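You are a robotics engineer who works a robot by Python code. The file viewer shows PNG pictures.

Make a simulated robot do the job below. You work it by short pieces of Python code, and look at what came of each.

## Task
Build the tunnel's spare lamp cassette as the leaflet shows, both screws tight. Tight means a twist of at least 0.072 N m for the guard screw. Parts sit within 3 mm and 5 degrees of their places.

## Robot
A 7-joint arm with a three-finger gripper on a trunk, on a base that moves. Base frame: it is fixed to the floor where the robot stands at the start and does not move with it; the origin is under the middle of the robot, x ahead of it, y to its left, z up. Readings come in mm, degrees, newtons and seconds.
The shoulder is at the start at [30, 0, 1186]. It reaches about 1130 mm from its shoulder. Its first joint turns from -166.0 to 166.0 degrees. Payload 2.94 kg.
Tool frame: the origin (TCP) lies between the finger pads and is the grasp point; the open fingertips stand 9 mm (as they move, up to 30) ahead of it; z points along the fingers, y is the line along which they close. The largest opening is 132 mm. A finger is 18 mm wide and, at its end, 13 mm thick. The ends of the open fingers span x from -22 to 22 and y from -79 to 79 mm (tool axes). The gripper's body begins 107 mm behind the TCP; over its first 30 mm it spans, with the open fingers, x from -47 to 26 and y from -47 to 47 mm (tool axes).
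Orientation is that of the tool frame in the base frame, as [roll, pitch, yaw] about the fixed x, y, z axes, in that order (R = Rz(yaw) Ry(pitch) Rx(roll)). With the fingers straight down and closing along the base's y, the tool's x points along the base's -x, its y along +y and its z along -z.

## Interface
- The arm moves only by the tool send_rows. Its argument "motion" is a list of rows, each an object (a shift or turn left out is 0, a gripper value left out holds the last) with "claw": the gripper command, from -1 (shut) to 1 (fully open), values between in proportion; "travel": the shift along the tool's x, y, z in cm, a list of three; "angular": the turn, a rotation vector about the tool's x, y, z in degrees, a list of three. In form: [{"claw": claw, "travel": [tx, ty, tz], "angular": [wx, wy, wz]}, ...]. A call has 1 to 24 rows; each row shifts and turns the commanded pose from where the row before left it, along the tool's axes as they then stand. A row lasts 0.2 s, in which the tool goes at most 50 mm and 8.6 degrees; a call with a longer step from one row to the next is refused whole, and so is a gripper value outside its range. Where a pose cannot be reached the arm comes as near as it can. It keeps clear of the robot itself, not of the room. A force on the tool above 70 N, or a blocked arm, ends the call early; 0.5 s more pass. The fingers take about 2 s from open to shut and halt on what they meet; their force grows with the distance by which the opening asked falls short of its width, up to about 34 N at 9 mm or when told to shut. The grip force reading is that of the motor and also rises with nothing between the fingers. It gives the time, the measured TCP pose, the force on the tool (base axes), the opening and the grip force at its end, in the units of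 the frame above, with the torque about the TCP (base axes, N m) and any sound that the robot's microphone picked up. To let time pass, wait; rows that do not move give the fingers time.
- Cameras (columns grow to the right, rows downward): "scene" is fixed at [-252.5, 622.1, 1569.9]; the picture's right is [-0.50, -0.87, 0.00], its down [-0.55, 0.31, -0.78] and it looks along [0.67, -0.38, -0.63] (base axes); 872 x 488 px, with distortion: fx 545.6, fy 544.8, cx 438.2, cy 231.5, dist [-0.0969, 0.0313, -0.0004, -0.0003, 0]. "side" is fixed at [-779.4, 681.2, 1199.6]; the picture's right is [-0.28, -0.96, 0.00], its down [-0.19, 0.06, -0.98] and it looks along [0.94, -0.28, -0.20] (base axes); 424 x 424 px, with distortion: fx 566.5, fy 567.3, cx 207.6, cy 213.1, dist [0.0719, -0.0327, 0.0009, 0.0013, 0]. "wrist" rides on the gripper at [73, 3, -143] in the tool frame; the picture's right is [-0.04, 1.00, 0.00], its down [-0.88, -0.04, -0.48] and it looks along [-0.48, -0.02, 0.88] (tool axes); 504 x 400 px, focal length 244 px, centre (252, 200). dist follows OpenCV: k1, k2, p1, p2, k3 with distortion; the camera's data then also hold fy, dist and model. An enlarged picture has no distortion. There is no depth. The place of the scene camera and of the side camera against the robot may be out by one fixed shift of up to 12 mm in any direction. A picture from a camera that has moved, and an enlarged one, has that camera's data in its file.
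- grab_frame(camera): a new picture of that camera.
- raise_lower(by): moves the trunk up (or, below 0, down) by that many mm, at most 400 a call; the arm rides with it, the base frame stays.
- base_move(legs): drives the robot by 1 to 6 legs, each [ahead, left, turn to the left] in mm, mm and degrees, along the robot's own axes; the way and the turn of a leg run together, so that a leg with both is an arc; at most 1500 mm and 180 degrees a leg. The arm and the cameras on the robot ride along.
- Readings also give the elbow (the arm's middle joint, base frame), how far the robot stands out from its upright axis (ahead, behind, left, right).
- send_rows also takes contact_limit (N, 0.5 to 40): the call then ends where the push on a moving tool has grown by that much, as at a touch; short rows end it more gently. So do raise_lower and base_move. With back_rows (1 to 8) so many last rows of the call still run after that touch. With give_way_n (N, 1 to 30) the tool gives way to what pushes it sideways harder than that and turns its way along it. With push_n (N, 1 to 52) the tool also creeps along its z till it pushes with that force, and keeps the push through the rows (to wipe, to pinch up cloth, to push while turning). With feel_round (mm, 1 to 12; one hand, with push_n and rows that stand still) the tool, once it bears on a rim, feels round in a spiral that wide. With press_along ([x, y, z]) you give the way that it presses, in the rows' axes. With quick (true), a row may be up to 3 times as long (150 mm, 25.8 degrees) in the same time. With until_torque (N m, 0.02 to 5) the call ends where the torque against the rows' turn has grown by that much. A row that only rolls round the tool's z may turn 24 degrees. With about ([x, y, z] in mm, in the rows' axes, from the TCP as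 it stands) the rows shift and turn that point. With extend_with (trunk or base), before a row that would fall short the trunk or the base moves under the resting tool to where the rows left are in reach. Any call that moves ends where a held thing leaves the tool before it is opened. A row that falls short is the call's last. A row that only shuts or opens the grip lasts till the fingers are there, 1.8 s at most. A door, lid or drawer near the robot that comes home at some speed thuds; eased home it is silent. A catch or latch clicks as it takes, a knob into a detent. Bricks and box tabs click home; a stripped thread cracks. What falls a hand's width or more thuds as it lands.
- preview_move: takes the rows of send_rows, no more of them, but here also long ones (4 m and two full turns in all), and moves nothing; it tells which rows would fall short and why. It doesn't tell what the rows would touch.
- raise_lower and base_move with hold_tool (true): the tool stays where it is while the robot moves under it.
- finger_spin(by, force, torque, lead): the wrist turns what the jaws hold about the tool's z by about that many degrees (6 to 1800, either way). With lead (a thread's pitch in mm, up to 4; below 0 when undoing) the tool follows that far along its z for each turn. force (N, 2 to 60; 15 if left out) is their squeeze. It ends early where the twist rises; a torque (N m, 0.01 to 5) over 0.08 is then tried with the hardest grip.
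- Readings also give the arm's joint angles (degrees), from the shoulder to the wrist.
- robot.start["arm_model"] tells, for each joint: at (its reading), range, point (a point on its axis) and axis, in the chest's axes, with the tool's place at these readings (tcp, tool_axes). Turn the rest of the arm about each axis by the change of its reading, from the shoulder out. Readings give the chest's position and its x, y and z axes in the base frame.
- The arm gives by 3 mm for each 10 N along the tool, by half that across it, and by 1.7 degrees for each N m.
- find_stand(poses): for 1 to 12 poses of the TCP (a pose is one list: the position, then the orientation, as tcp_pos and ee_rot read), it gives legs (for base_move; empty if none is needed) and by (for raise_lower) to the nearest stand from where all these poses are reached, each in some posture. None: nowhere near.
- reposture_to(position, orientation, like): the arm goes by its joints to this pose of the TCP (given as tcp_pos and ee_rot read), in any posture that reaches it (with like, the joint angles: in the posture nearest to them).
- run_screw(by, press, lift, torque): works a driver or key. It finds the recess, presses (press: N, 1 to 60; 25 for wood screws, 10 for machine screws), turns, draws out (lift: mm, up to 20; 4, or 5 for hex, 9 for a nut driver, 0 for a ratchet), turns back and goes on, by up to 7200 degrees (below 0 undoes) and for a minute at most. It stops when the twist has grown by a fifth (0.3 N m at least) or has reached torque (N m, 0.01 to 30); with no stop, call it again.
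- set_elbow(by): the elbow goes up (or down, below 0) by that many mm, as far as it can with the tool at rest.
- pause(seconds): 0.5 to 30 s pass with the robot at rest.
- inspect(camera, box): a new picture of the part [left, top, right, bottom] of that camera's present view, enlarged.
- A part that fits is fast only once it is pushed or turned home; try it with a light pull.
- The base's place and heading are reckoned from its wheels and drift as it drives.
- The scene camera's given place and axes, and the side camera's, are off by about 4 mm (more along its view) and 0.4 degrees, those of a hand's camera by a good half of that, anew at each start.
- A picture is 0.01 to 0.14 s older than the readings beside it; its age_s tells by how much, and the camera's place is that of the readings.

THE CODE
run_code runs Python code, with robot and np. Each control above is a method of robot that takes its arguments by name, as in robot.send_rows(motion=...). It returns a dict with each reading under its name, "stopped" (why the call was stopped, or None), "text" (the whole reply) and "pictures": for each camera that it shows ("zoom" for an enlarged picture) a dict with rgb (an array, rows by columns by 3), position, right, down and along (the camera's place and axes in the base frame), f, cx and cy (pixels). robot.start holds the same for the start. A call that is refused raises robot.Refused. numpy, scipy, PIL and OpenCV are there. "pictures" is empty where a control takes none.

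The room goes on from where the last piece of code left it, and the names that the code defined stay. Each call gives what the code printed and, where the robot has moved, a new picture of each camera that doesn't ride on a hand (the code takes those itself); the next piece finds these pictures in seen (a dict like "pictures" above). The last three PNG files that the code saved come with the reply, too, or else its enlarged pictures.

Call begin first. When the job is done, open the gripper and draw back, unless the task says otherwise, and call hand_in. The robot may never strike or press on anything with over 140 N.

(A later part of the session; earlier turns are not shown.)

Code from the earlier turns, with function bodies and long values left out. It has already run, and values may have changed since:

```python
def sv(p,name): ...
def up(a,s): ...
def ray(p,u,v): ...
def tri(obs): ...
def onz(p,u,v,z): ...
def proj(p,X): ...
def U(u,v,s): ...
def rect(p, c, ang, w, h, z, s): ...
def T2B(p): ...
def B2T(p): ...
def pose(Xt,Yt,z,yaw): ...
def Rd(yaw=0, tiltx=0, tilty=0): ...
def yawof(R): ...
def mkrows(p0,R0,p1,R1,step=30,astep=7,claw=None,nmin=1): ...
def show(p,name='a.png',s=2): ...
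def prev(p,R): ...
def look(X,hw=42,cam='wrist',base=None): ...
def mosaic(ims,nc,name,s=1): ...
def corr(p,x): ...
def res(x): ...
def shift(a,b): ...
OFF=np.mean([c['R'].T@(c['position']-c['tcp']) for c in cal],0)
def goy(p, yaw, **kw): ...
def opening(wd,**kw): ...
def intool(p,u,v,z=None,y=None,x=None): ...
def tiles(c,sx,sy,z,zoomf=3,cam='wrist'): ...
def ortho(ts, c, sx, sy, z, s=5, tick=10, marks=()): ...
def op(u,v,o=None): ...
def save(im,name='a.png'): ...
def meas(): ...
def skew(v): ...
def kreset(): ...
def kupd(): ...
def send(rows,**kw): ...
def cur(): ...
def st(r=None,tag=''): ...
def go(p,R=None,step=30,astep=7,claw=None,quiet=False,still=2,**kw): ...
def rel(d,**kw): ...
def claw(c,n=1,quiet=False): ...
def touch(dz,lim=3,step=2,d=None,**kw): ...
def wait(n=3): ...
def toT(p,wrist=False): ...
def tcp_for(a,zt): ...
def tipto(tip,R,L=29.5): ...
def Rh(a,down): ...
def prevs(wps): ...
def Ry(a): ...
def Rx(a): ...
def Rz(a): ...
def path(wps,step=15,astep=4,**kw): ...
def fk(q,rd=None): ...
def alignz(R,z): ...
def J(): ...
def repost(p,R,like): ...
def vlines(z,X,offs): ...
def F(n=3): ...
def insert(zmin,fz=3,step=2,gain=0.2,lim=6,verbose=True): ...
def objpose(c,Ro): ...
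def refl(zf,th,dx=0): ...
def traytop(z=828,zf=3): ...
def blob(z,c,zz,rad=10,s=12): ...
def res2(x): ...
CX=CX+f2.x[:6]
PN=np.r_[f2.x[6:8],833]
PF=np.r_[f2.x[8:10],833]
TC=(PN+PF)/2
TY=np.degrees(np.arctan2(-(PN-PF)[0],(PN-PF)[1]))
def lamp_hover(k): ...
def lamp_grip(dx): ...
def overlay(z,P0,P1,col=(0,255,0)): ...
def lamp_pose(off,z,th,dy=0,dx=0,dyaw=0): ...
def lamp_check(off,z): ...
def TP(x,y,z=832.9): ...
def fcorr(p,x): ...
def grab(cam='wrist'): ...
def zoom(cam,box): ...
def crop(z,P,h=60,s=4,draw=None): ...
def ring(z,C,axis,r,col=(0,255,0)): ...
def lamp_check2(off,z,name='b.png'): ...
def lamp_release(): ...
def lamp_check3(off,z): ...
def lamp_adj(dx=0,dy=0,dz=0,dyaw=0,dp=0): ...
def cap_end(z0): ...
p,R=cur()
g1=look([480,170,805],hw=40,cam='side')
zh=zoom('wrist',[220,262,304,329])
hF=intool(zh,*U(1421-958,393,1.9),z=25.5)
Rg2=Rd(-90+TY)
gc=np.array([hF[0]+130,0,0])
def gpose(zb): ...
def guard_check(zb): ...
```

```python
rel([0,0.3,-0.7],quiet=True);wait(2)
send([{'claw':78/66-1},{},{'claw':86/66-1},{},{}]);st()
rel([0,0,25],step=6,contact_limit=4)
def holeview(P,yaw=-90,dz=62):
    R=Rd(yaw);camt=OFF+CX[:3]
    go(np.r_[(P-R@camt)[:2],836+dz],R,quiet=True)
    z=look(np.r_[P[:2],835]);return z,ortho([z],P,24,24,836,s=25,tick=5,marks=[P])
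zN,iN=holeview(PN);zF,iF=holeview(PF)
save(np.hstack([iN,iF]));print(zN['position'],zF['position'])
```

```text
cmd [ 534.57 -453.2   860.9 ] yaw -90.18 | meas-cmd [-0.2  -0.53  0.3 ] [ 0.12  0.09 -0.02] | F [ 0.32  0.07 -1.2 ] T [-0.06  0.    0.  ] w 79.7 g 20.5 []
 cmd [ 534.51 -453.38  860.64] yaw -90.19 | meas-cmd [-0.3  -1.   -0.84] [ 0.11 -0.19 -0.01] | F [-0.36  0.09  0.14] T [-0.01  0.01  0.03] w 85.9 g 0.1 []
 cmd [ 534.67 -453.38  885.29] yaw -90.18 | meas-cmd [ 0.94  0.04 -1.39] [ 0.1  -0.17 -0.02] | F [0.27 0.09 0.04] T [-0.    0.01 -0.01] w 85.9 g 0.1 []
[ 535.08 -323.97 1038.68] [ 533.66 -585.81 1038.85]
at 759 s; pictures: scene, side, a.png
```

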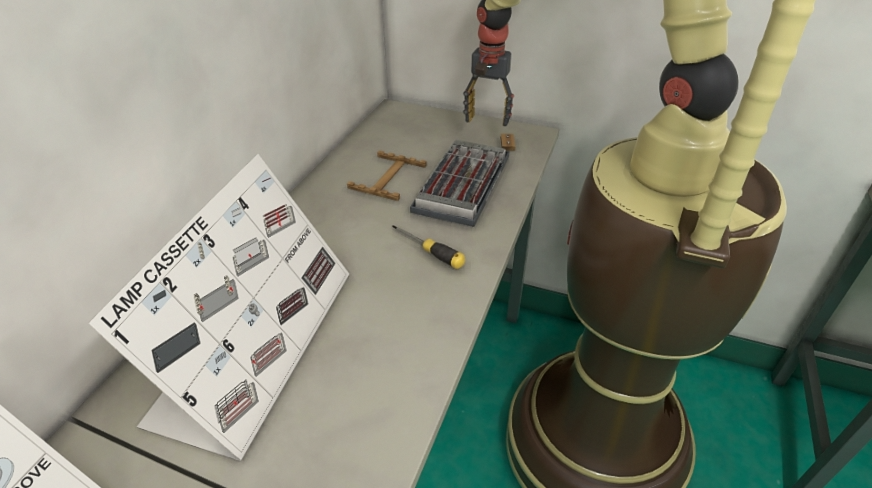

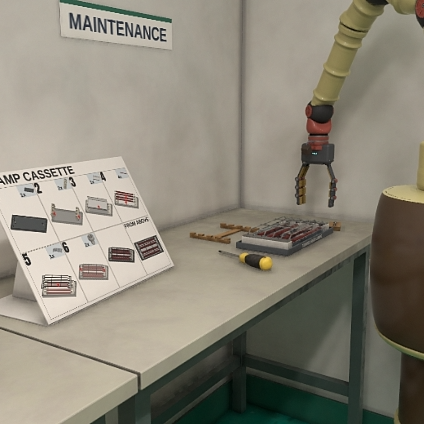

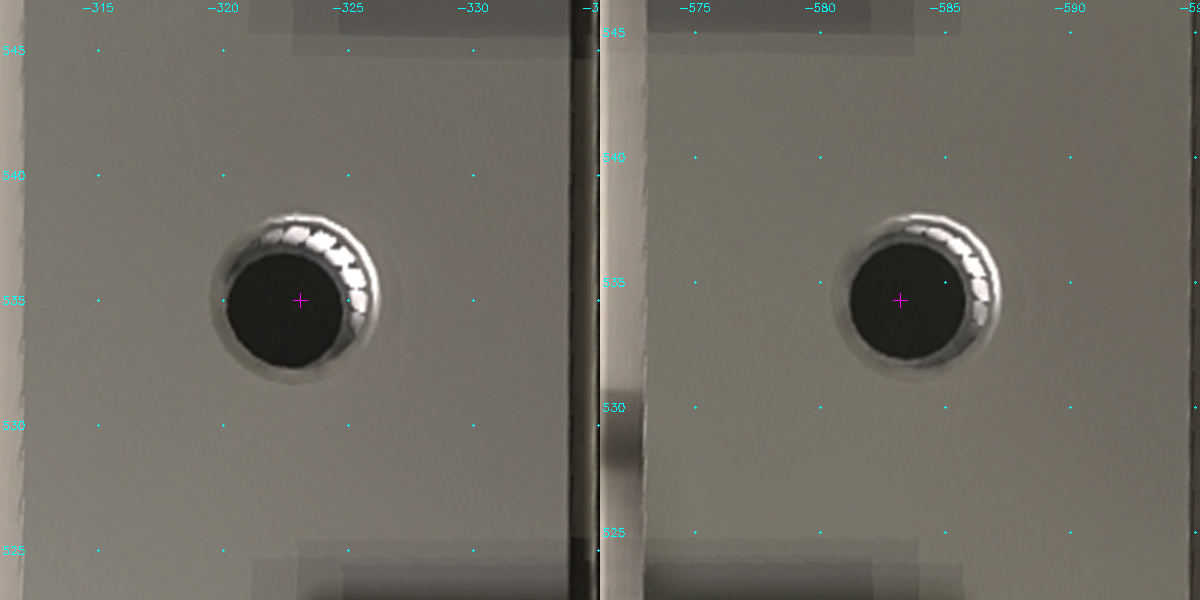

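```python
SH=np.array([480,-665,816.])
go([480,-700,880],Rd(-90),quiet=True)
ta=tiles(SH,70,90,[815],zoomf=6);ia=ortho(ta,SH,70,90,816,s=10,tick=10)
go([480,-610,880],Rd(-90),quiet=True)
tb=tiles(SH,70,90,[815],zoomf=6);ib=ortho(tb,SH,70,90,816,s=10,tick=10)
save(np.hstack([ia,ib]));print(ta[0]['position'],tb[0]['position'])
go([480,-560,930],Rd(-90),quiet=True)
c1=crop(look(SH,hw=35,cam='side'),SH,h=70,s=6);c2=crop(look(SH,hw=72,cam='scene'),SH,h=70,s=6);mosaic([c1,c2],2,'b.png')
```

```text
[ 481.32 -630.06 1019.75] [ 480.47 -539.02 1020.52]
at 763 s; pictures: scene, side, a.png, b.png
```

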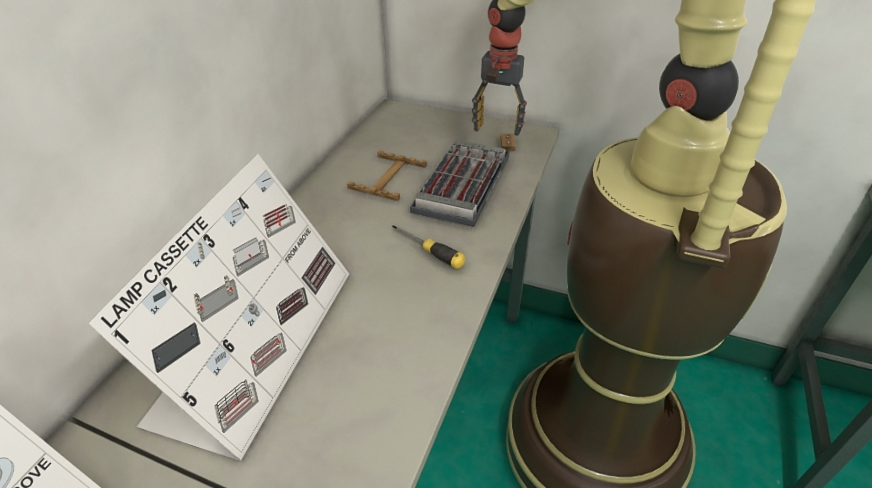

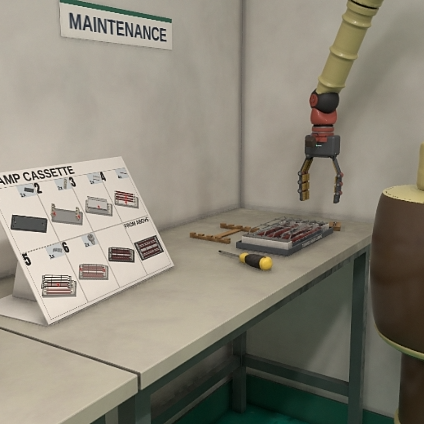

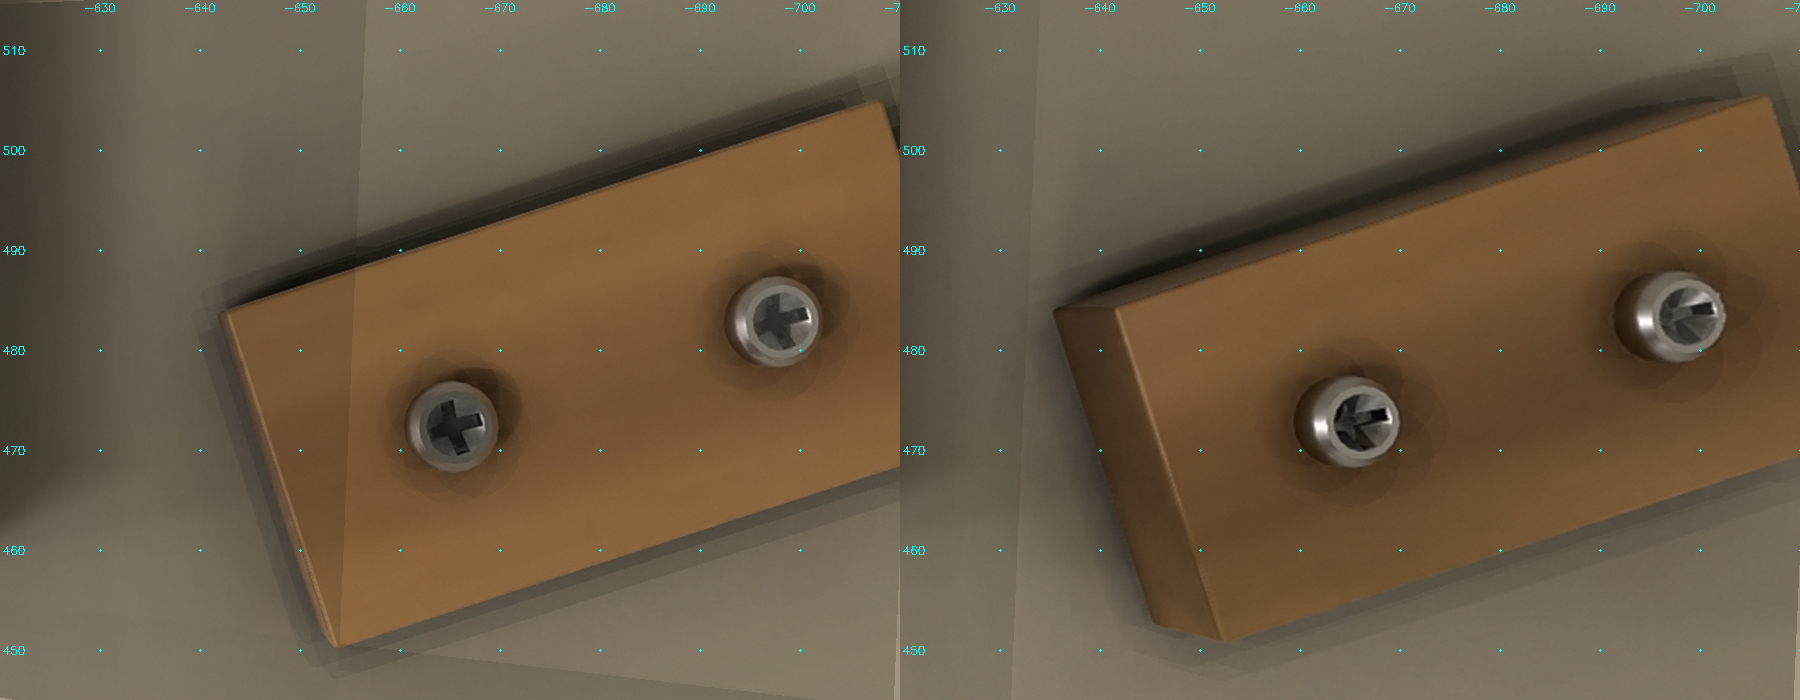

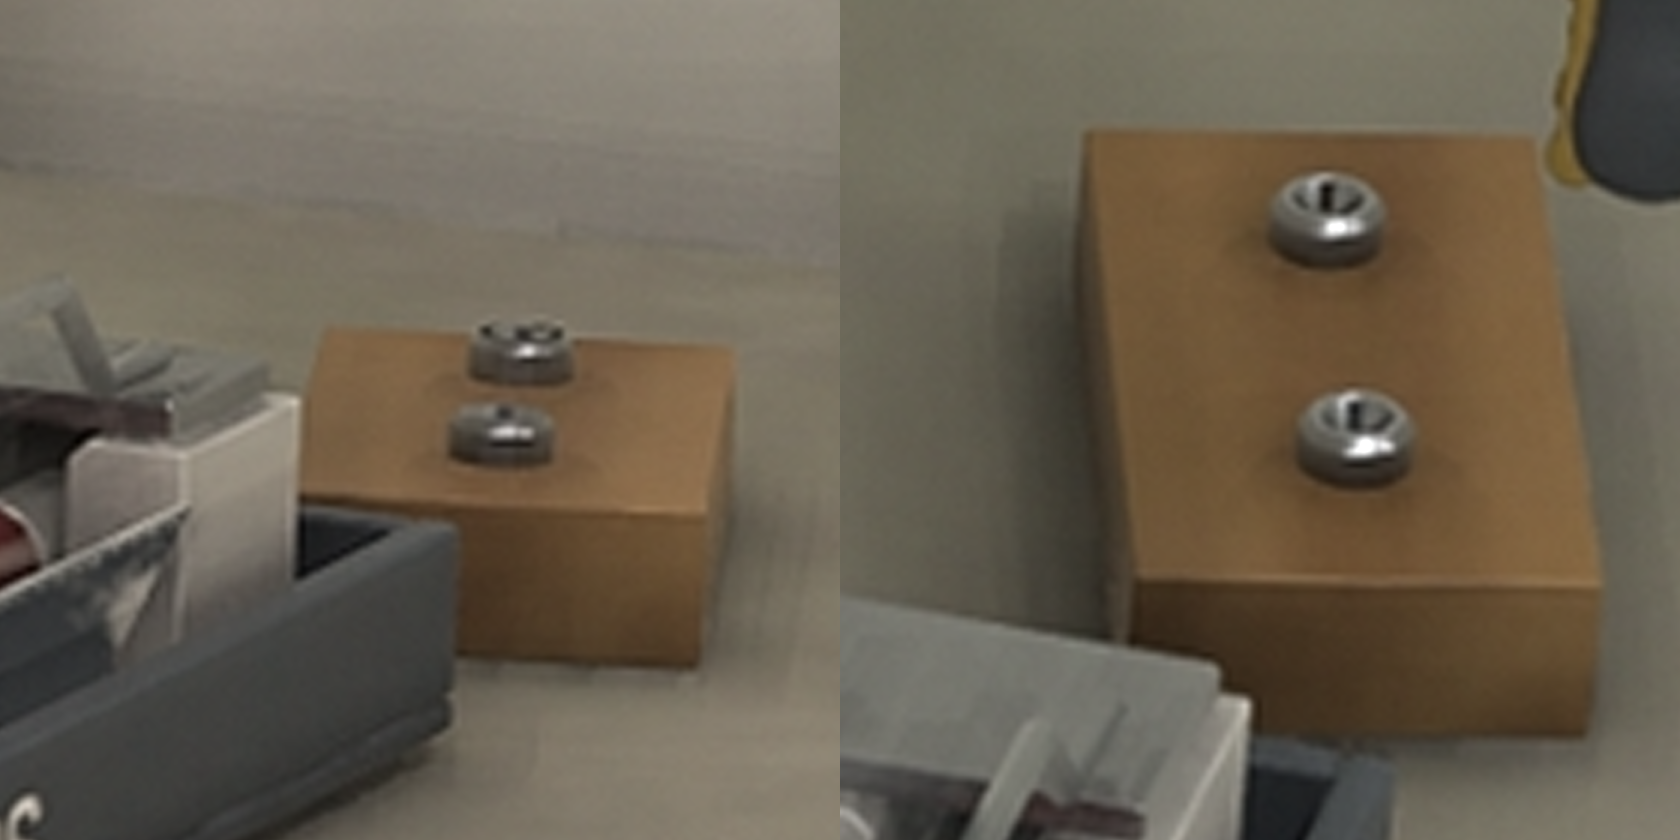

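```python
p=grab('scene'); show(p,'a.png',2)
p=grab('wrist'); show(p,'b.png',2)
```

```text
at 763 s; pictures: a.png, b.png
```

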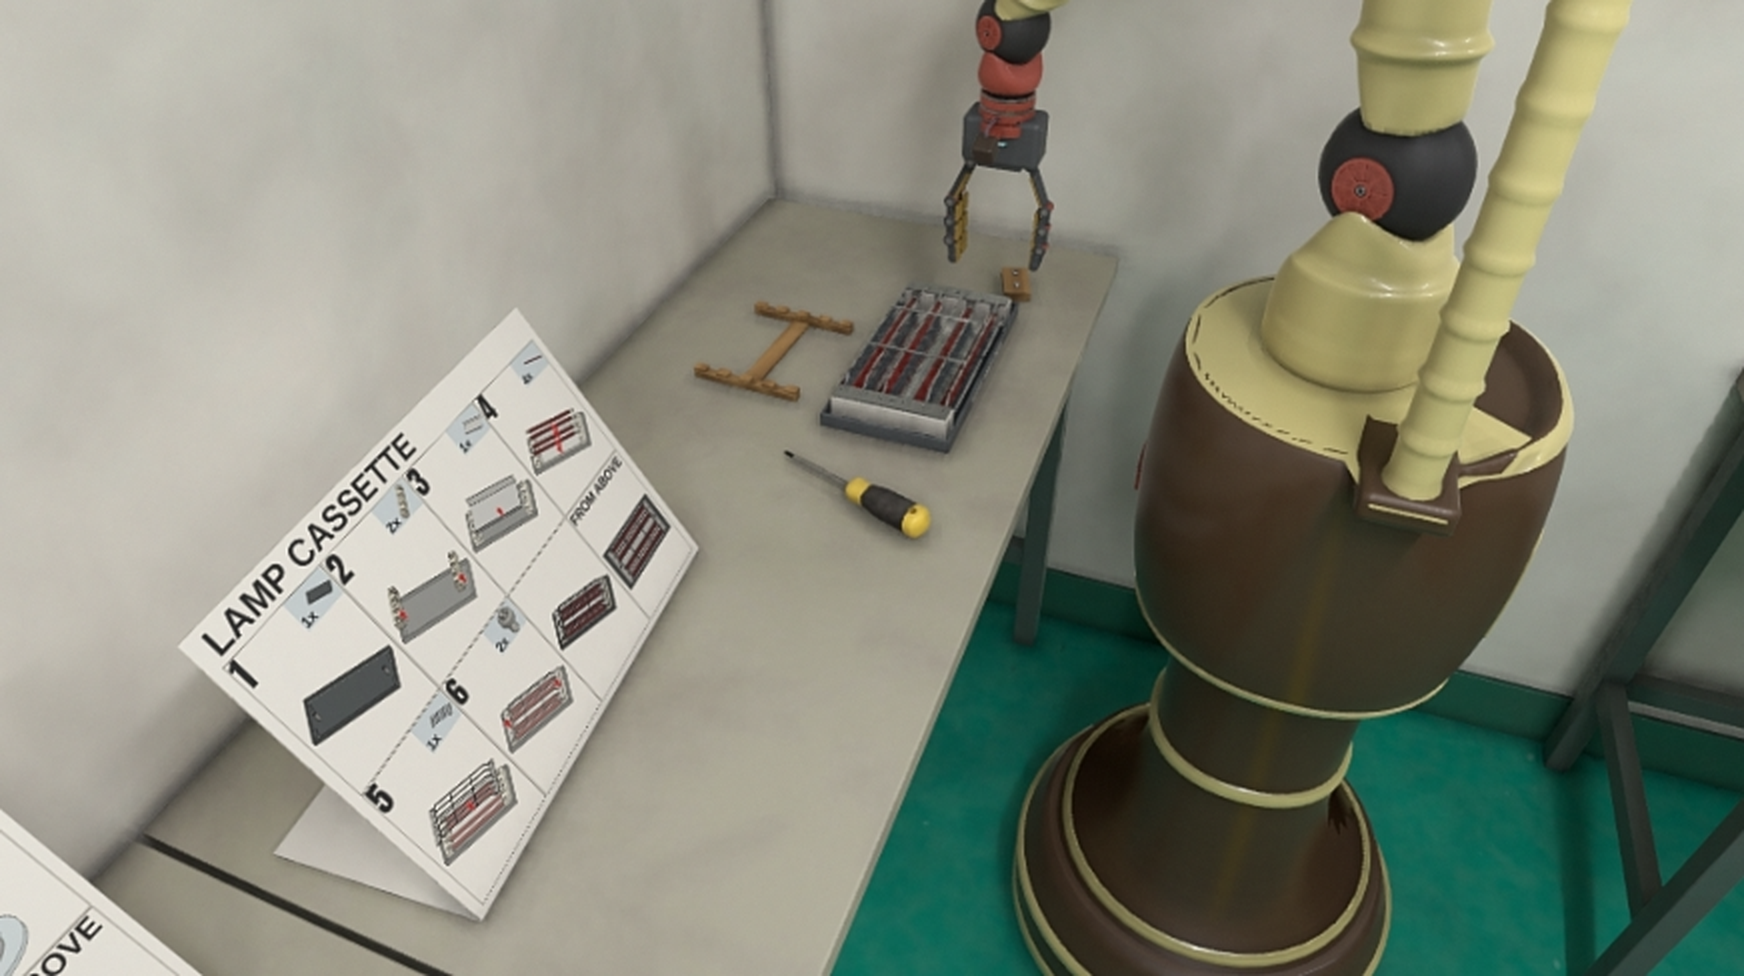

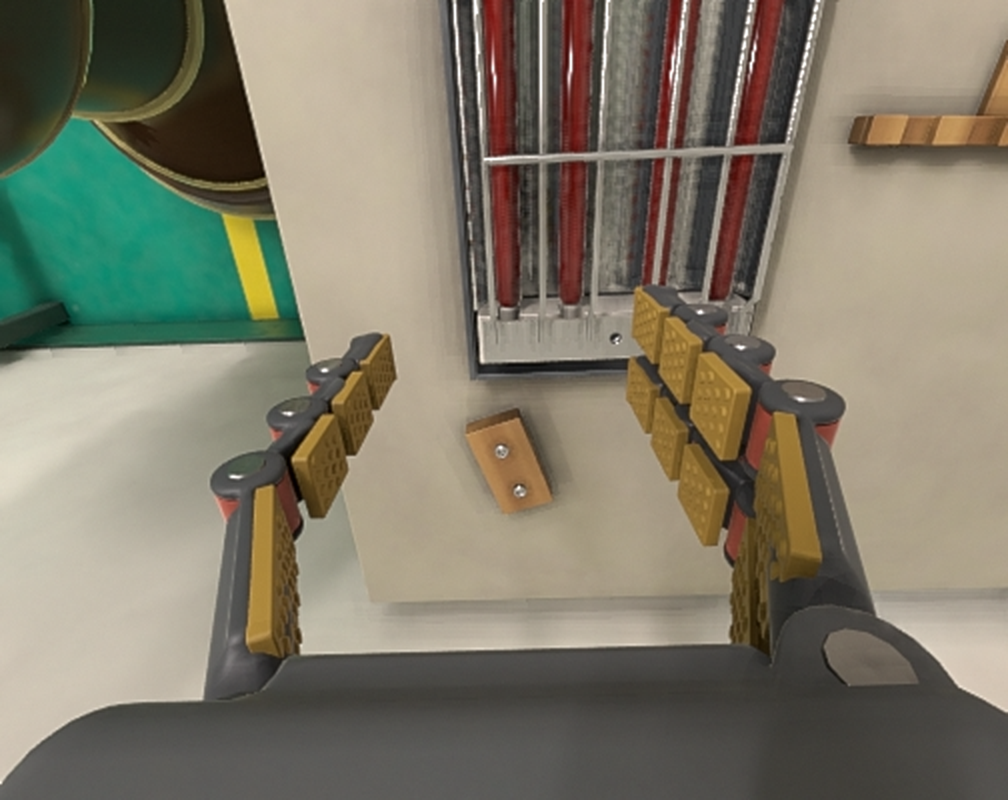

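```python
S1=np.array([472.4,-664.7,817.5]);S2=np.array([482.9,-696.9,817.5])
camt=OFF+CX[:3];print(camt)
obs=[]
R=Rd(-90)
go([478,-640,880],R,quiet=True)
zA=[look(S1),look(S2)]
go(np.r_[((S1+S2)/2-R@camt)[:2],872],R,quiet=True)
zB=[look(S1),look(S2)]
zC=[look(S1,72,'scene')]
mosaic([crop(z,P,70,3) for z,P in [(zA[0],S1),(zA[1],S2),(zB[0],S1),(zB[1],S2)]],4,'a.png')
show(zC[0],'b.png',2)
st()
```

```text
[  69.58    1.26 -140.76]
 cmd [ 476.31 -750.26  871.59] yaw -90.03 | meas-cmd [-0.07  0.27 -0.79] [ 0.14 -0.08 -0.17] | F [-0.06 -0.97 -0.04] T [-0.01 -0.01  0.02] w 85.9 g 0.0 []
at 766 s; pictures: scene, side, a.png, b.png
```

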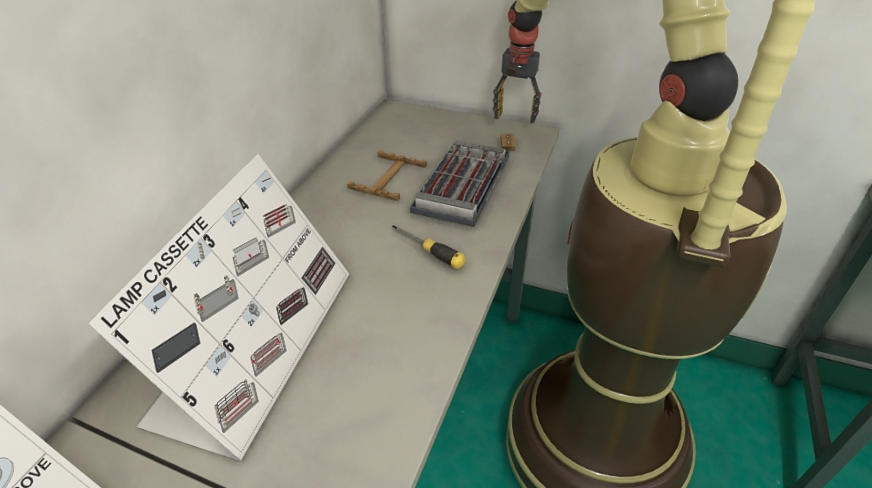

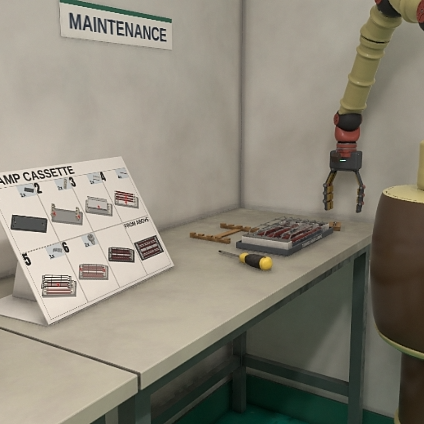

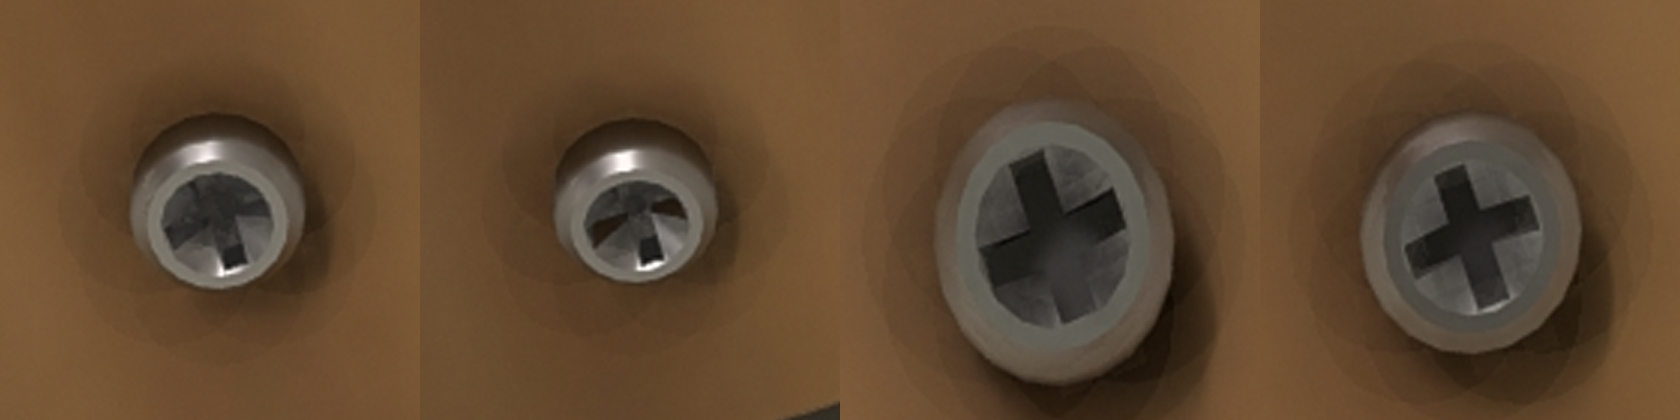

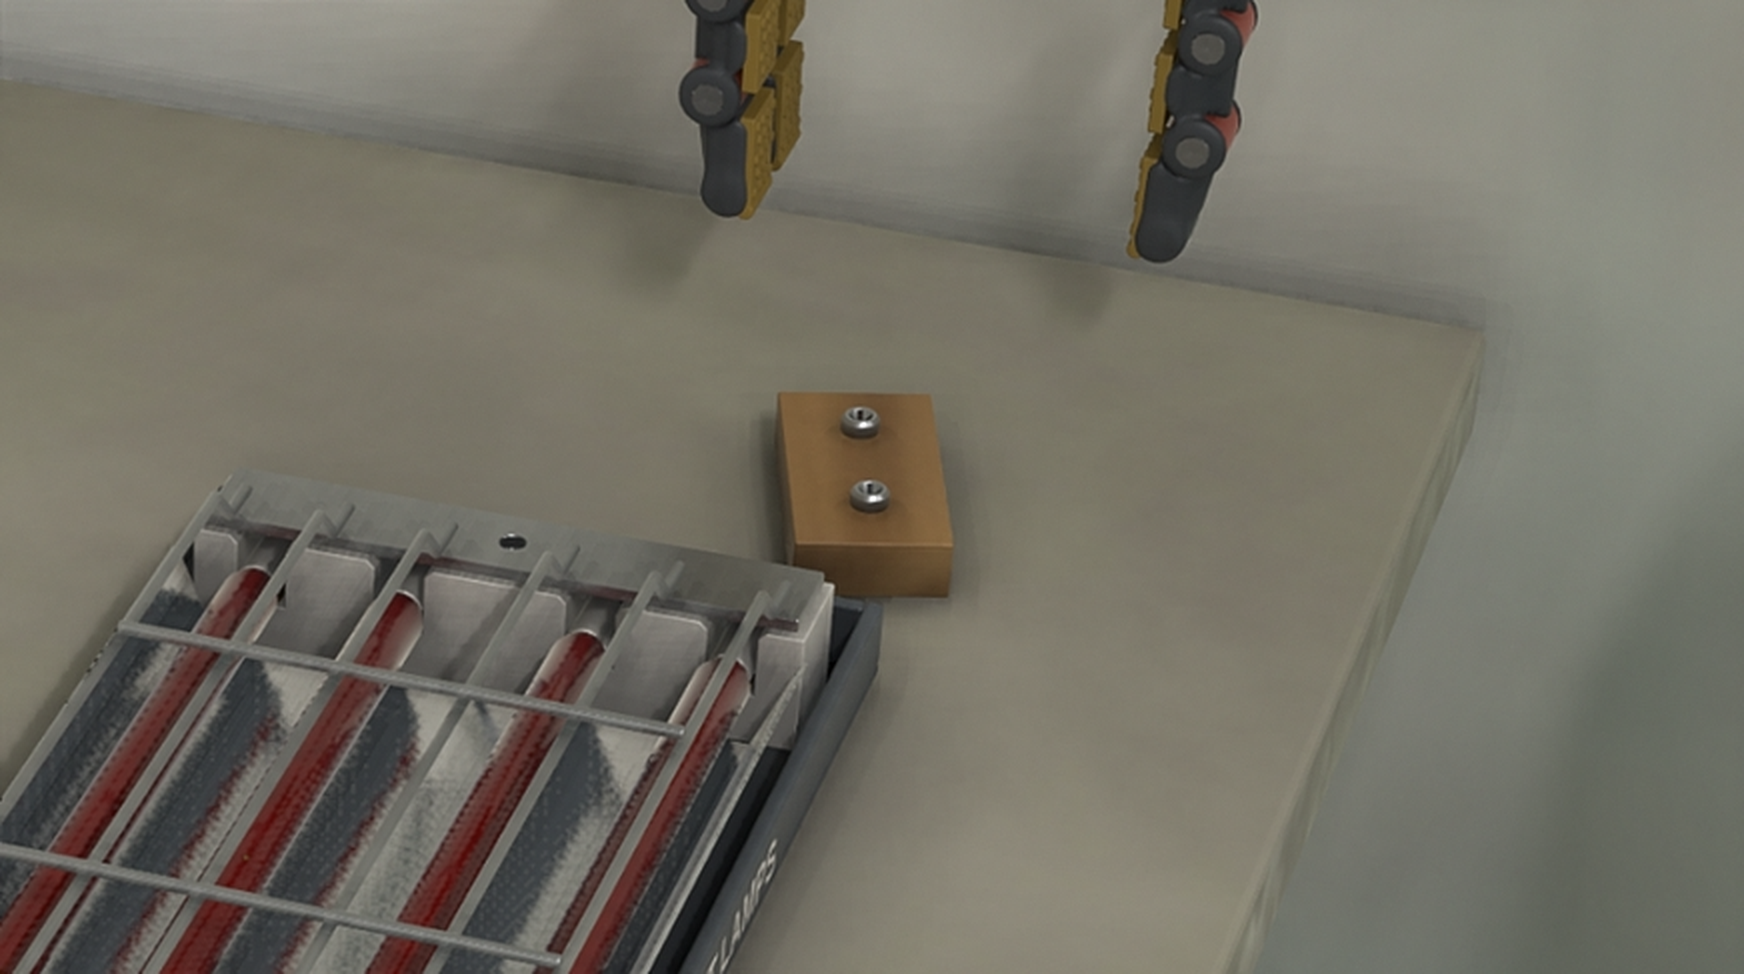

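```python
cA=[crop(zA[0],S1,70,3),crop(zA[1],S2,70,3)];cB=[crop(zB[0],S1,70,3),crop(zB[1],S2,70,3)]
X1,e=tri([(cA[0],217.5,224.5),(cB[0],212,235)]);print(X1,e)
X2,e=tri([(cA[1],216.5,225.5),(cB[1],214,236.5)]);print(X2,e)
for c,uv,X in((cB[0],(95,333,240),X1),(cB[1],(101,322,237),X2)):
    print(np.linalg.norm(onz(c,uv[0],uv[2],X[2]-2)-onz(c,uv[1],uv[2],X[2]-2)))
print(onz(zC[0],*U(870,488,2),X1[2]),onz(zC[0],*U(860,414,2),X2[2]))
ims=[]
for c,X in((cA[0],X1),(cA[1],X2),(cB[0],X1),(cB[1],X2),(crop(zC[0],X1,35,6),X1),(crop(zC[0],X2,35,6),X2)):
    c=dict(c);c['rgb']=c['rgb'].copy()
    ring(c,X,[0,0,1],3.5);ring(c,X-[0,0,1.5],[0,0,1],4.4,(255,0,0));ring(c,X-[0,0,4],[0,0,1],4.4,(0,0,255));ims.append(c)
mosaic(ims,3,'a.png')
go([480,-640,930],quiet=True)
go([530,-270,930],step=45,quiet=True)
p=grab();show(p,'b.png',2)
DC=np.array([535,-200,815.])
ts=tiles(DC,240,130,815,4,'wrist');im=ortho(ts,DC,240,130,817,s=6,tick=10);save(im,'c.png')
```

```text
[ 472.59 -665.5   817.59] [0.16, 0.16]
[ 483.13 -697.9   817.52] [0.1, 0.1]
9.021703844357663
9.102759694348368
[ 472.56 -665.69  817.59] [ 483.24 -698.36  817.52]
at 770 s; pictures: scene, side, a.png, b.png, c.png
```

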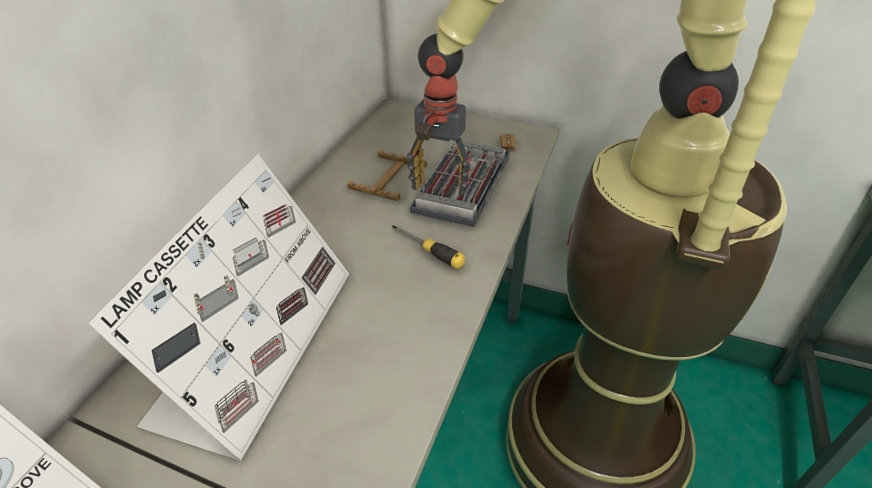

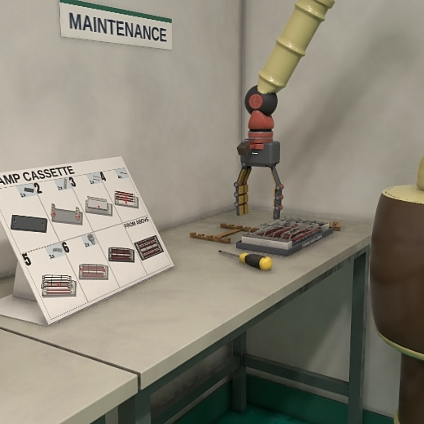

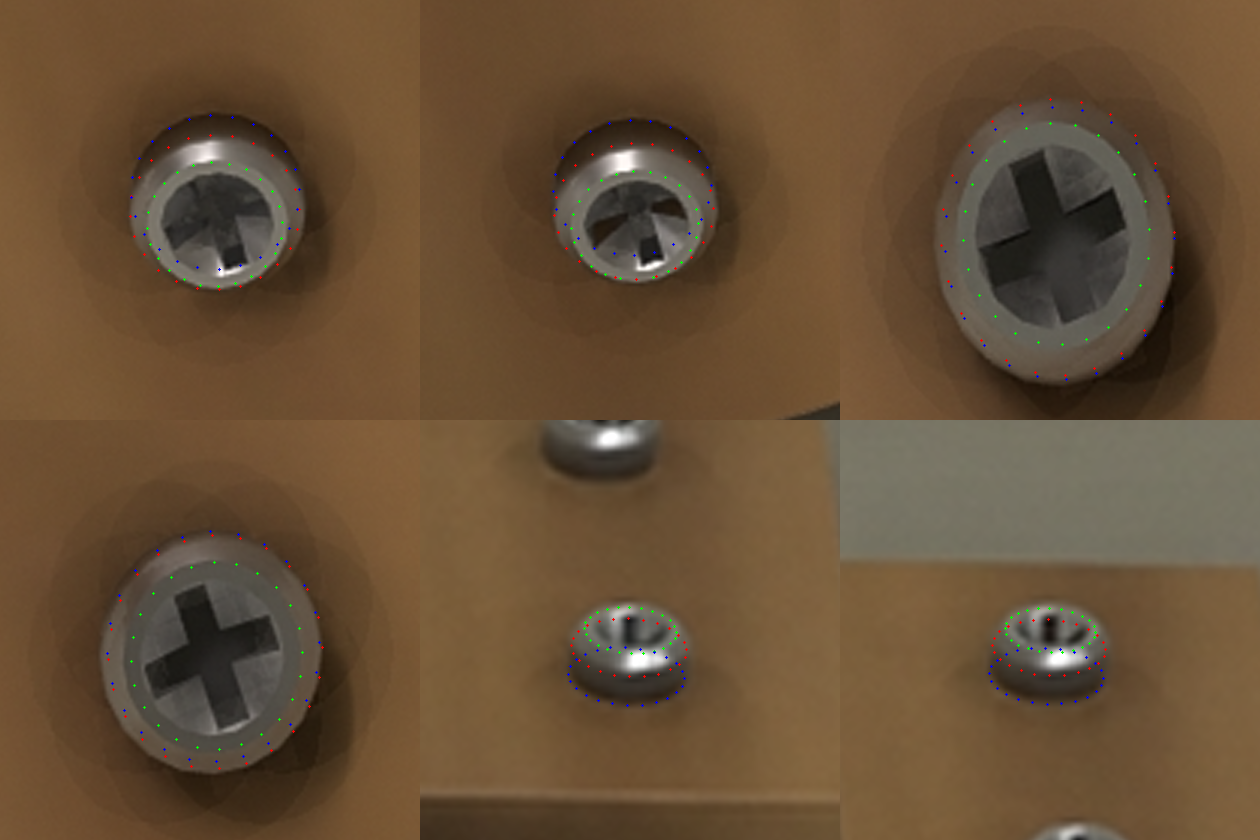

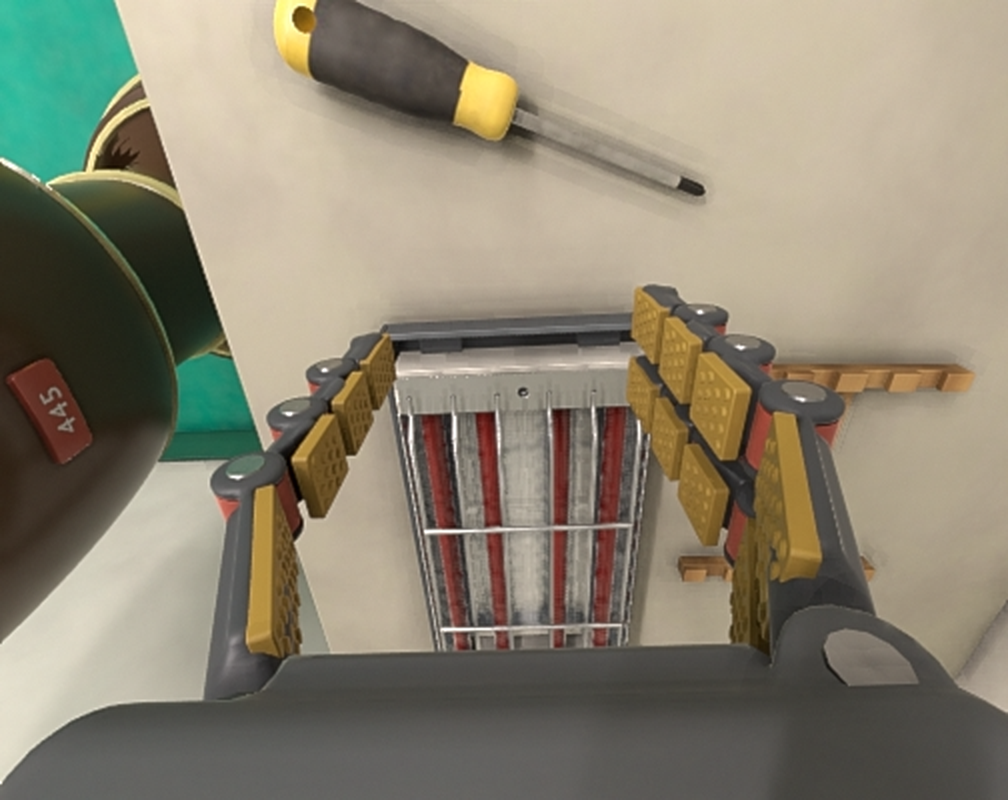

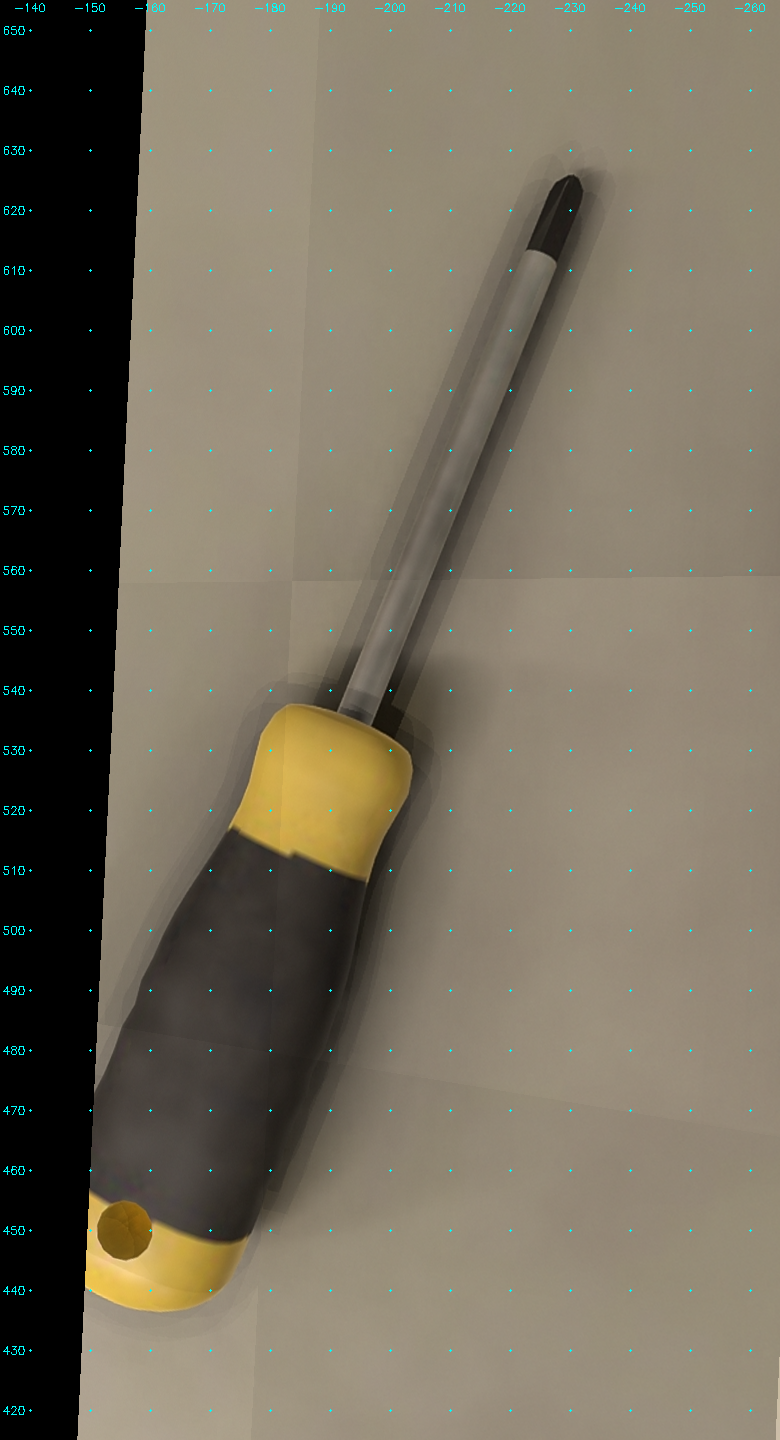

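```python
S1,S2=X1.copy(),X2.copy()
DRV0=dict(end=np.array([437,-157.]),tip=np.array([626,-230.]))
opening(12,quiet=True)
go([500,-520,930],Rd(-130),step=45,quiet=True)
R=Rd(-162)
go(np.r_[(S1-R@np.array([0,1.2,0]))[:2],890],R,quiet=True)
go(np.r_[(S1-R@np.array([0,1.2,0]))[:2],817.5+27.3+4],R,step=15);print(J())
z=look(S1);zs=look(S1,72,'scene')
c=crop(z,S1,125,3);c['rgb']=c['rgb'].copy();ring(c,S1,[0,0,1],3.5)
show(c,'a.png',1);show(crop(zs,S1,100,4),'b.png',1)
print(z['R'].T@(S1-z['tcp']))
```

```text
cmd [ 472.36 -664.1   849.28] yaw -161.96 | meas-cmd [0.08 0.59 0.92] [ 0.01 -0.25  0.16] | F [ 0.09  0.14 -0.15] T [0.06 0.01 0.01] w 12.5 g 0.1 []
[ 39.4  19.2  41.1  93.6   0.5  25.8 121.7]
[-0.01  1.45 31.99]
at 778 s; pictures: scene, side, a.png, b.png
```

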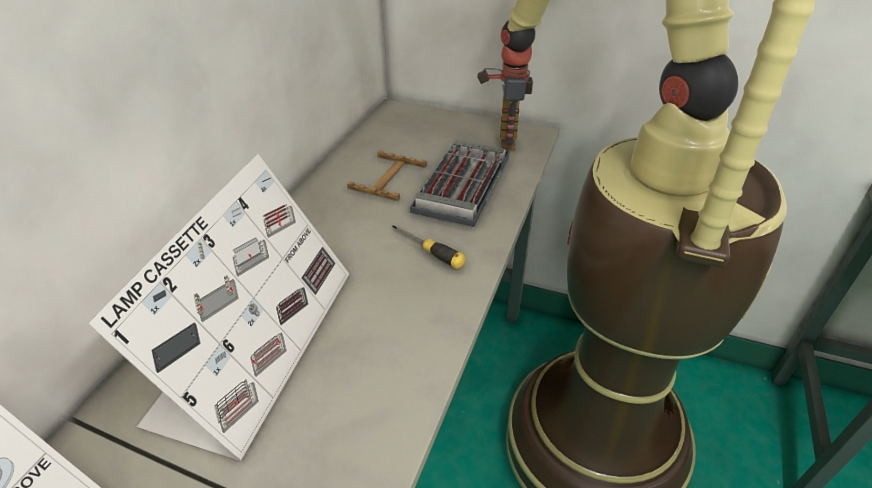

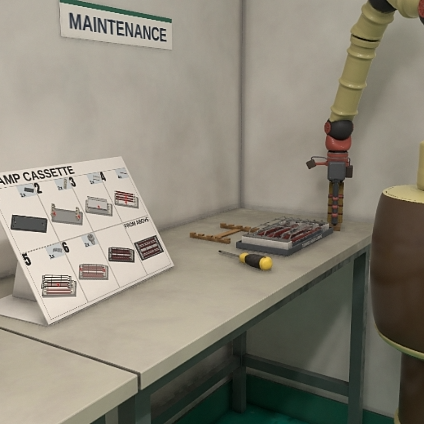

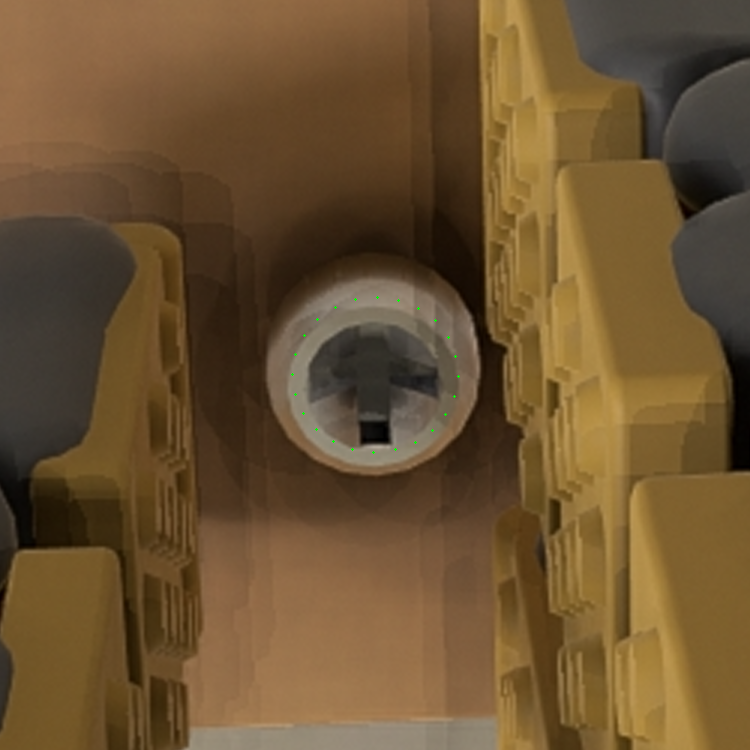

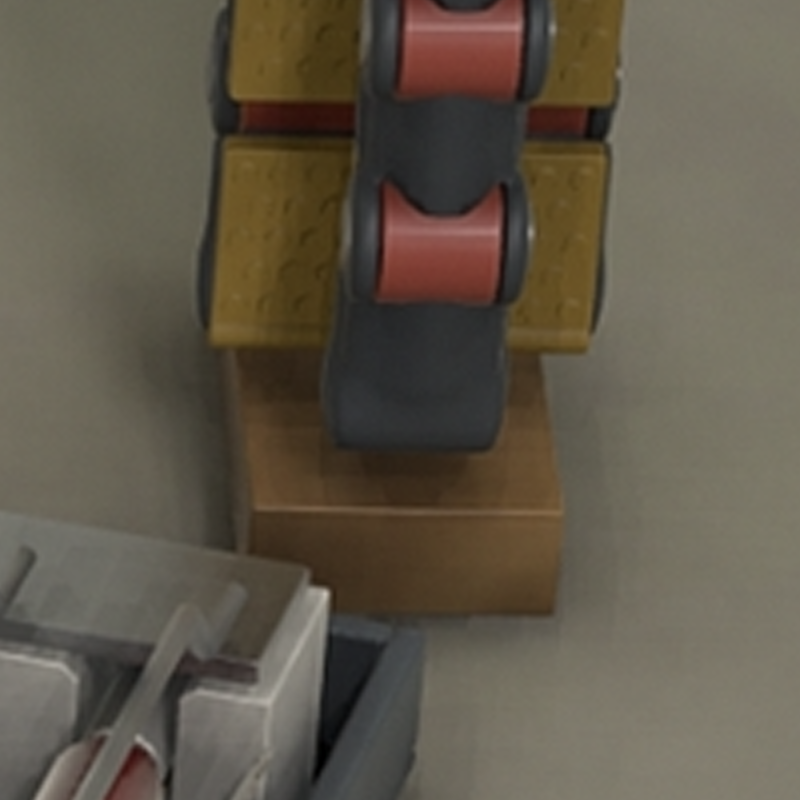

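```python
def head_in_tool(z,u,v,zt): return intool(z,u,v,z=zt)
print(intool(c,372.5,383,z=31.9))
touch(12,lim=2.2,step=1.2)
wait(4)
z=look(S1);c=crop(z,S1,125,3);show(c,'a.png',1)
print(z['R'].T@(S1-z['tcp']))
```

```text
[-0.33  1.33 31.9 ]
 cmd [ 472.36 -664.1   841.4 ] yaw -161.96 | meas-cmd [-0.11  1.15  0.  ] [ 0.01 -0.25  0.26] | F [ 0.24 -0.33 -0.1 ] T [-0.03  0.05 -0.01] w 12.5 g 0.1 ["stopped in row 8: the force on the tool changed by as much as was asked; the commanded pose now lies on the row's line, as far along as the tool got"]
 cmd [ 472.32 -663.81  841.53] yaw -161.95 | meas-cmd [-0.21  0.84  0.07] [ 0.   -0.21  0.15] | F [-0.17  0.05 -0.04] T [-0.01 -0.02  0.  ] w 12.5 g 0.1 []
[ 0.06  1.9  24.48]
at 781 s; pictures: scene, side, a.png
```

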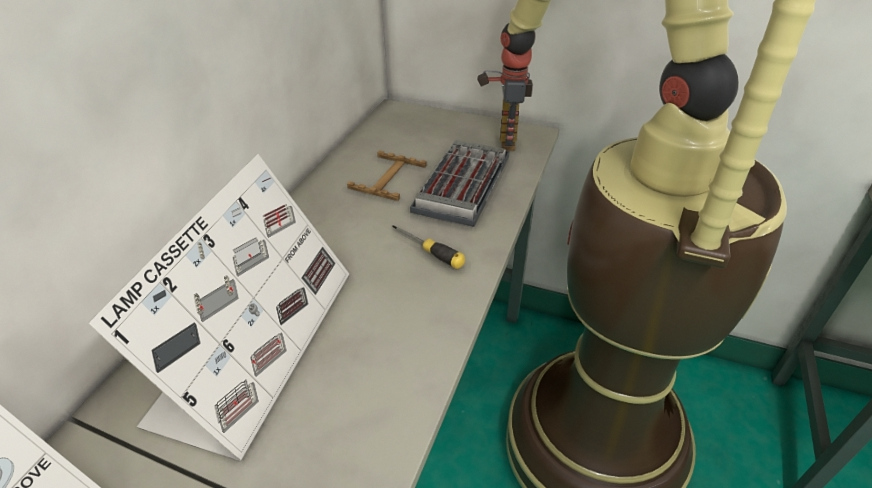

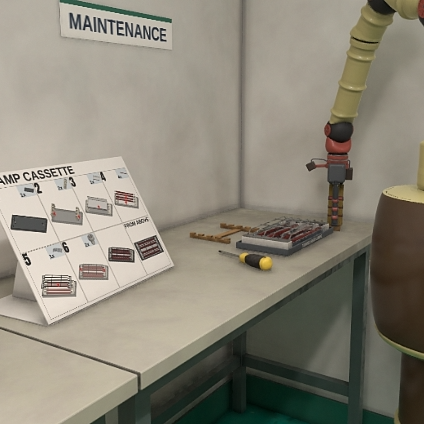

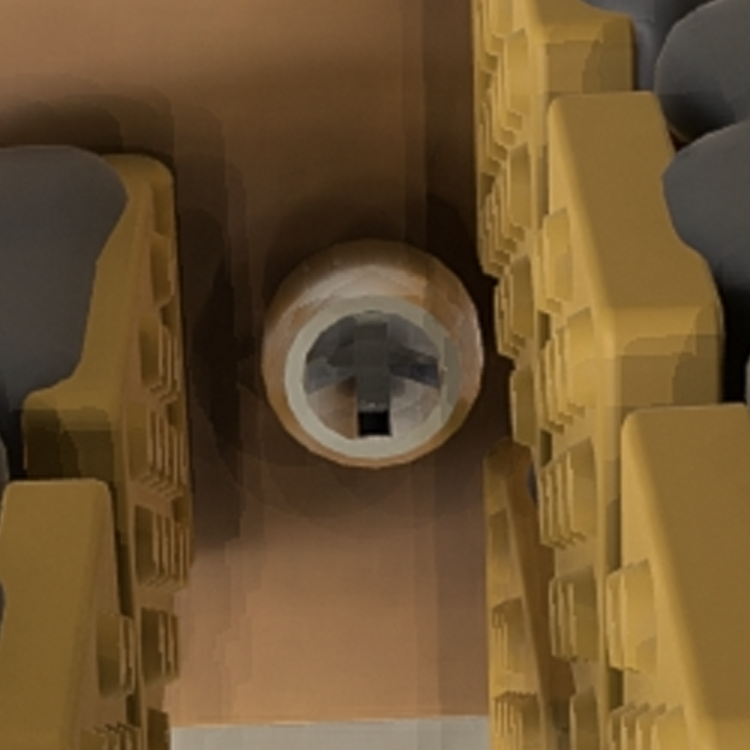

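```python
rel([0,0,-1.0],still=3)
if F(3)[2]<1.2: rel([0,0,-0.6],still=3)
opening(3,n=4)
z=look(S1);c=crop(z,S1,125,3);show(c,'a.png',1)
print(z['R'].T@(S1-z['tcp']))
```

```text
cmd [ 472.24 -663.68  840.88] yaw -161.93 | meas-cmd [-0.33  0.48  0.52] [ 0.   -0.19  0.13] | F [ 0.62 -0.01  1.96] T [0.   0.04 0.  ] w 12.5 g 0.0 []
 cmd [ 472.13 -663.44  841.09] yaw -161.91 | meas-cmd [-0.33  0.73  0.21] [ 0.08 -0.12  0.11] | F [-0.02  0.43  1.85] T [ 0.02  0.01 -0.03] w 5.4 g 9.8 []
[ 0.22  2.27 23.67]
at 784 s; pictures: scene, side, a.png
```

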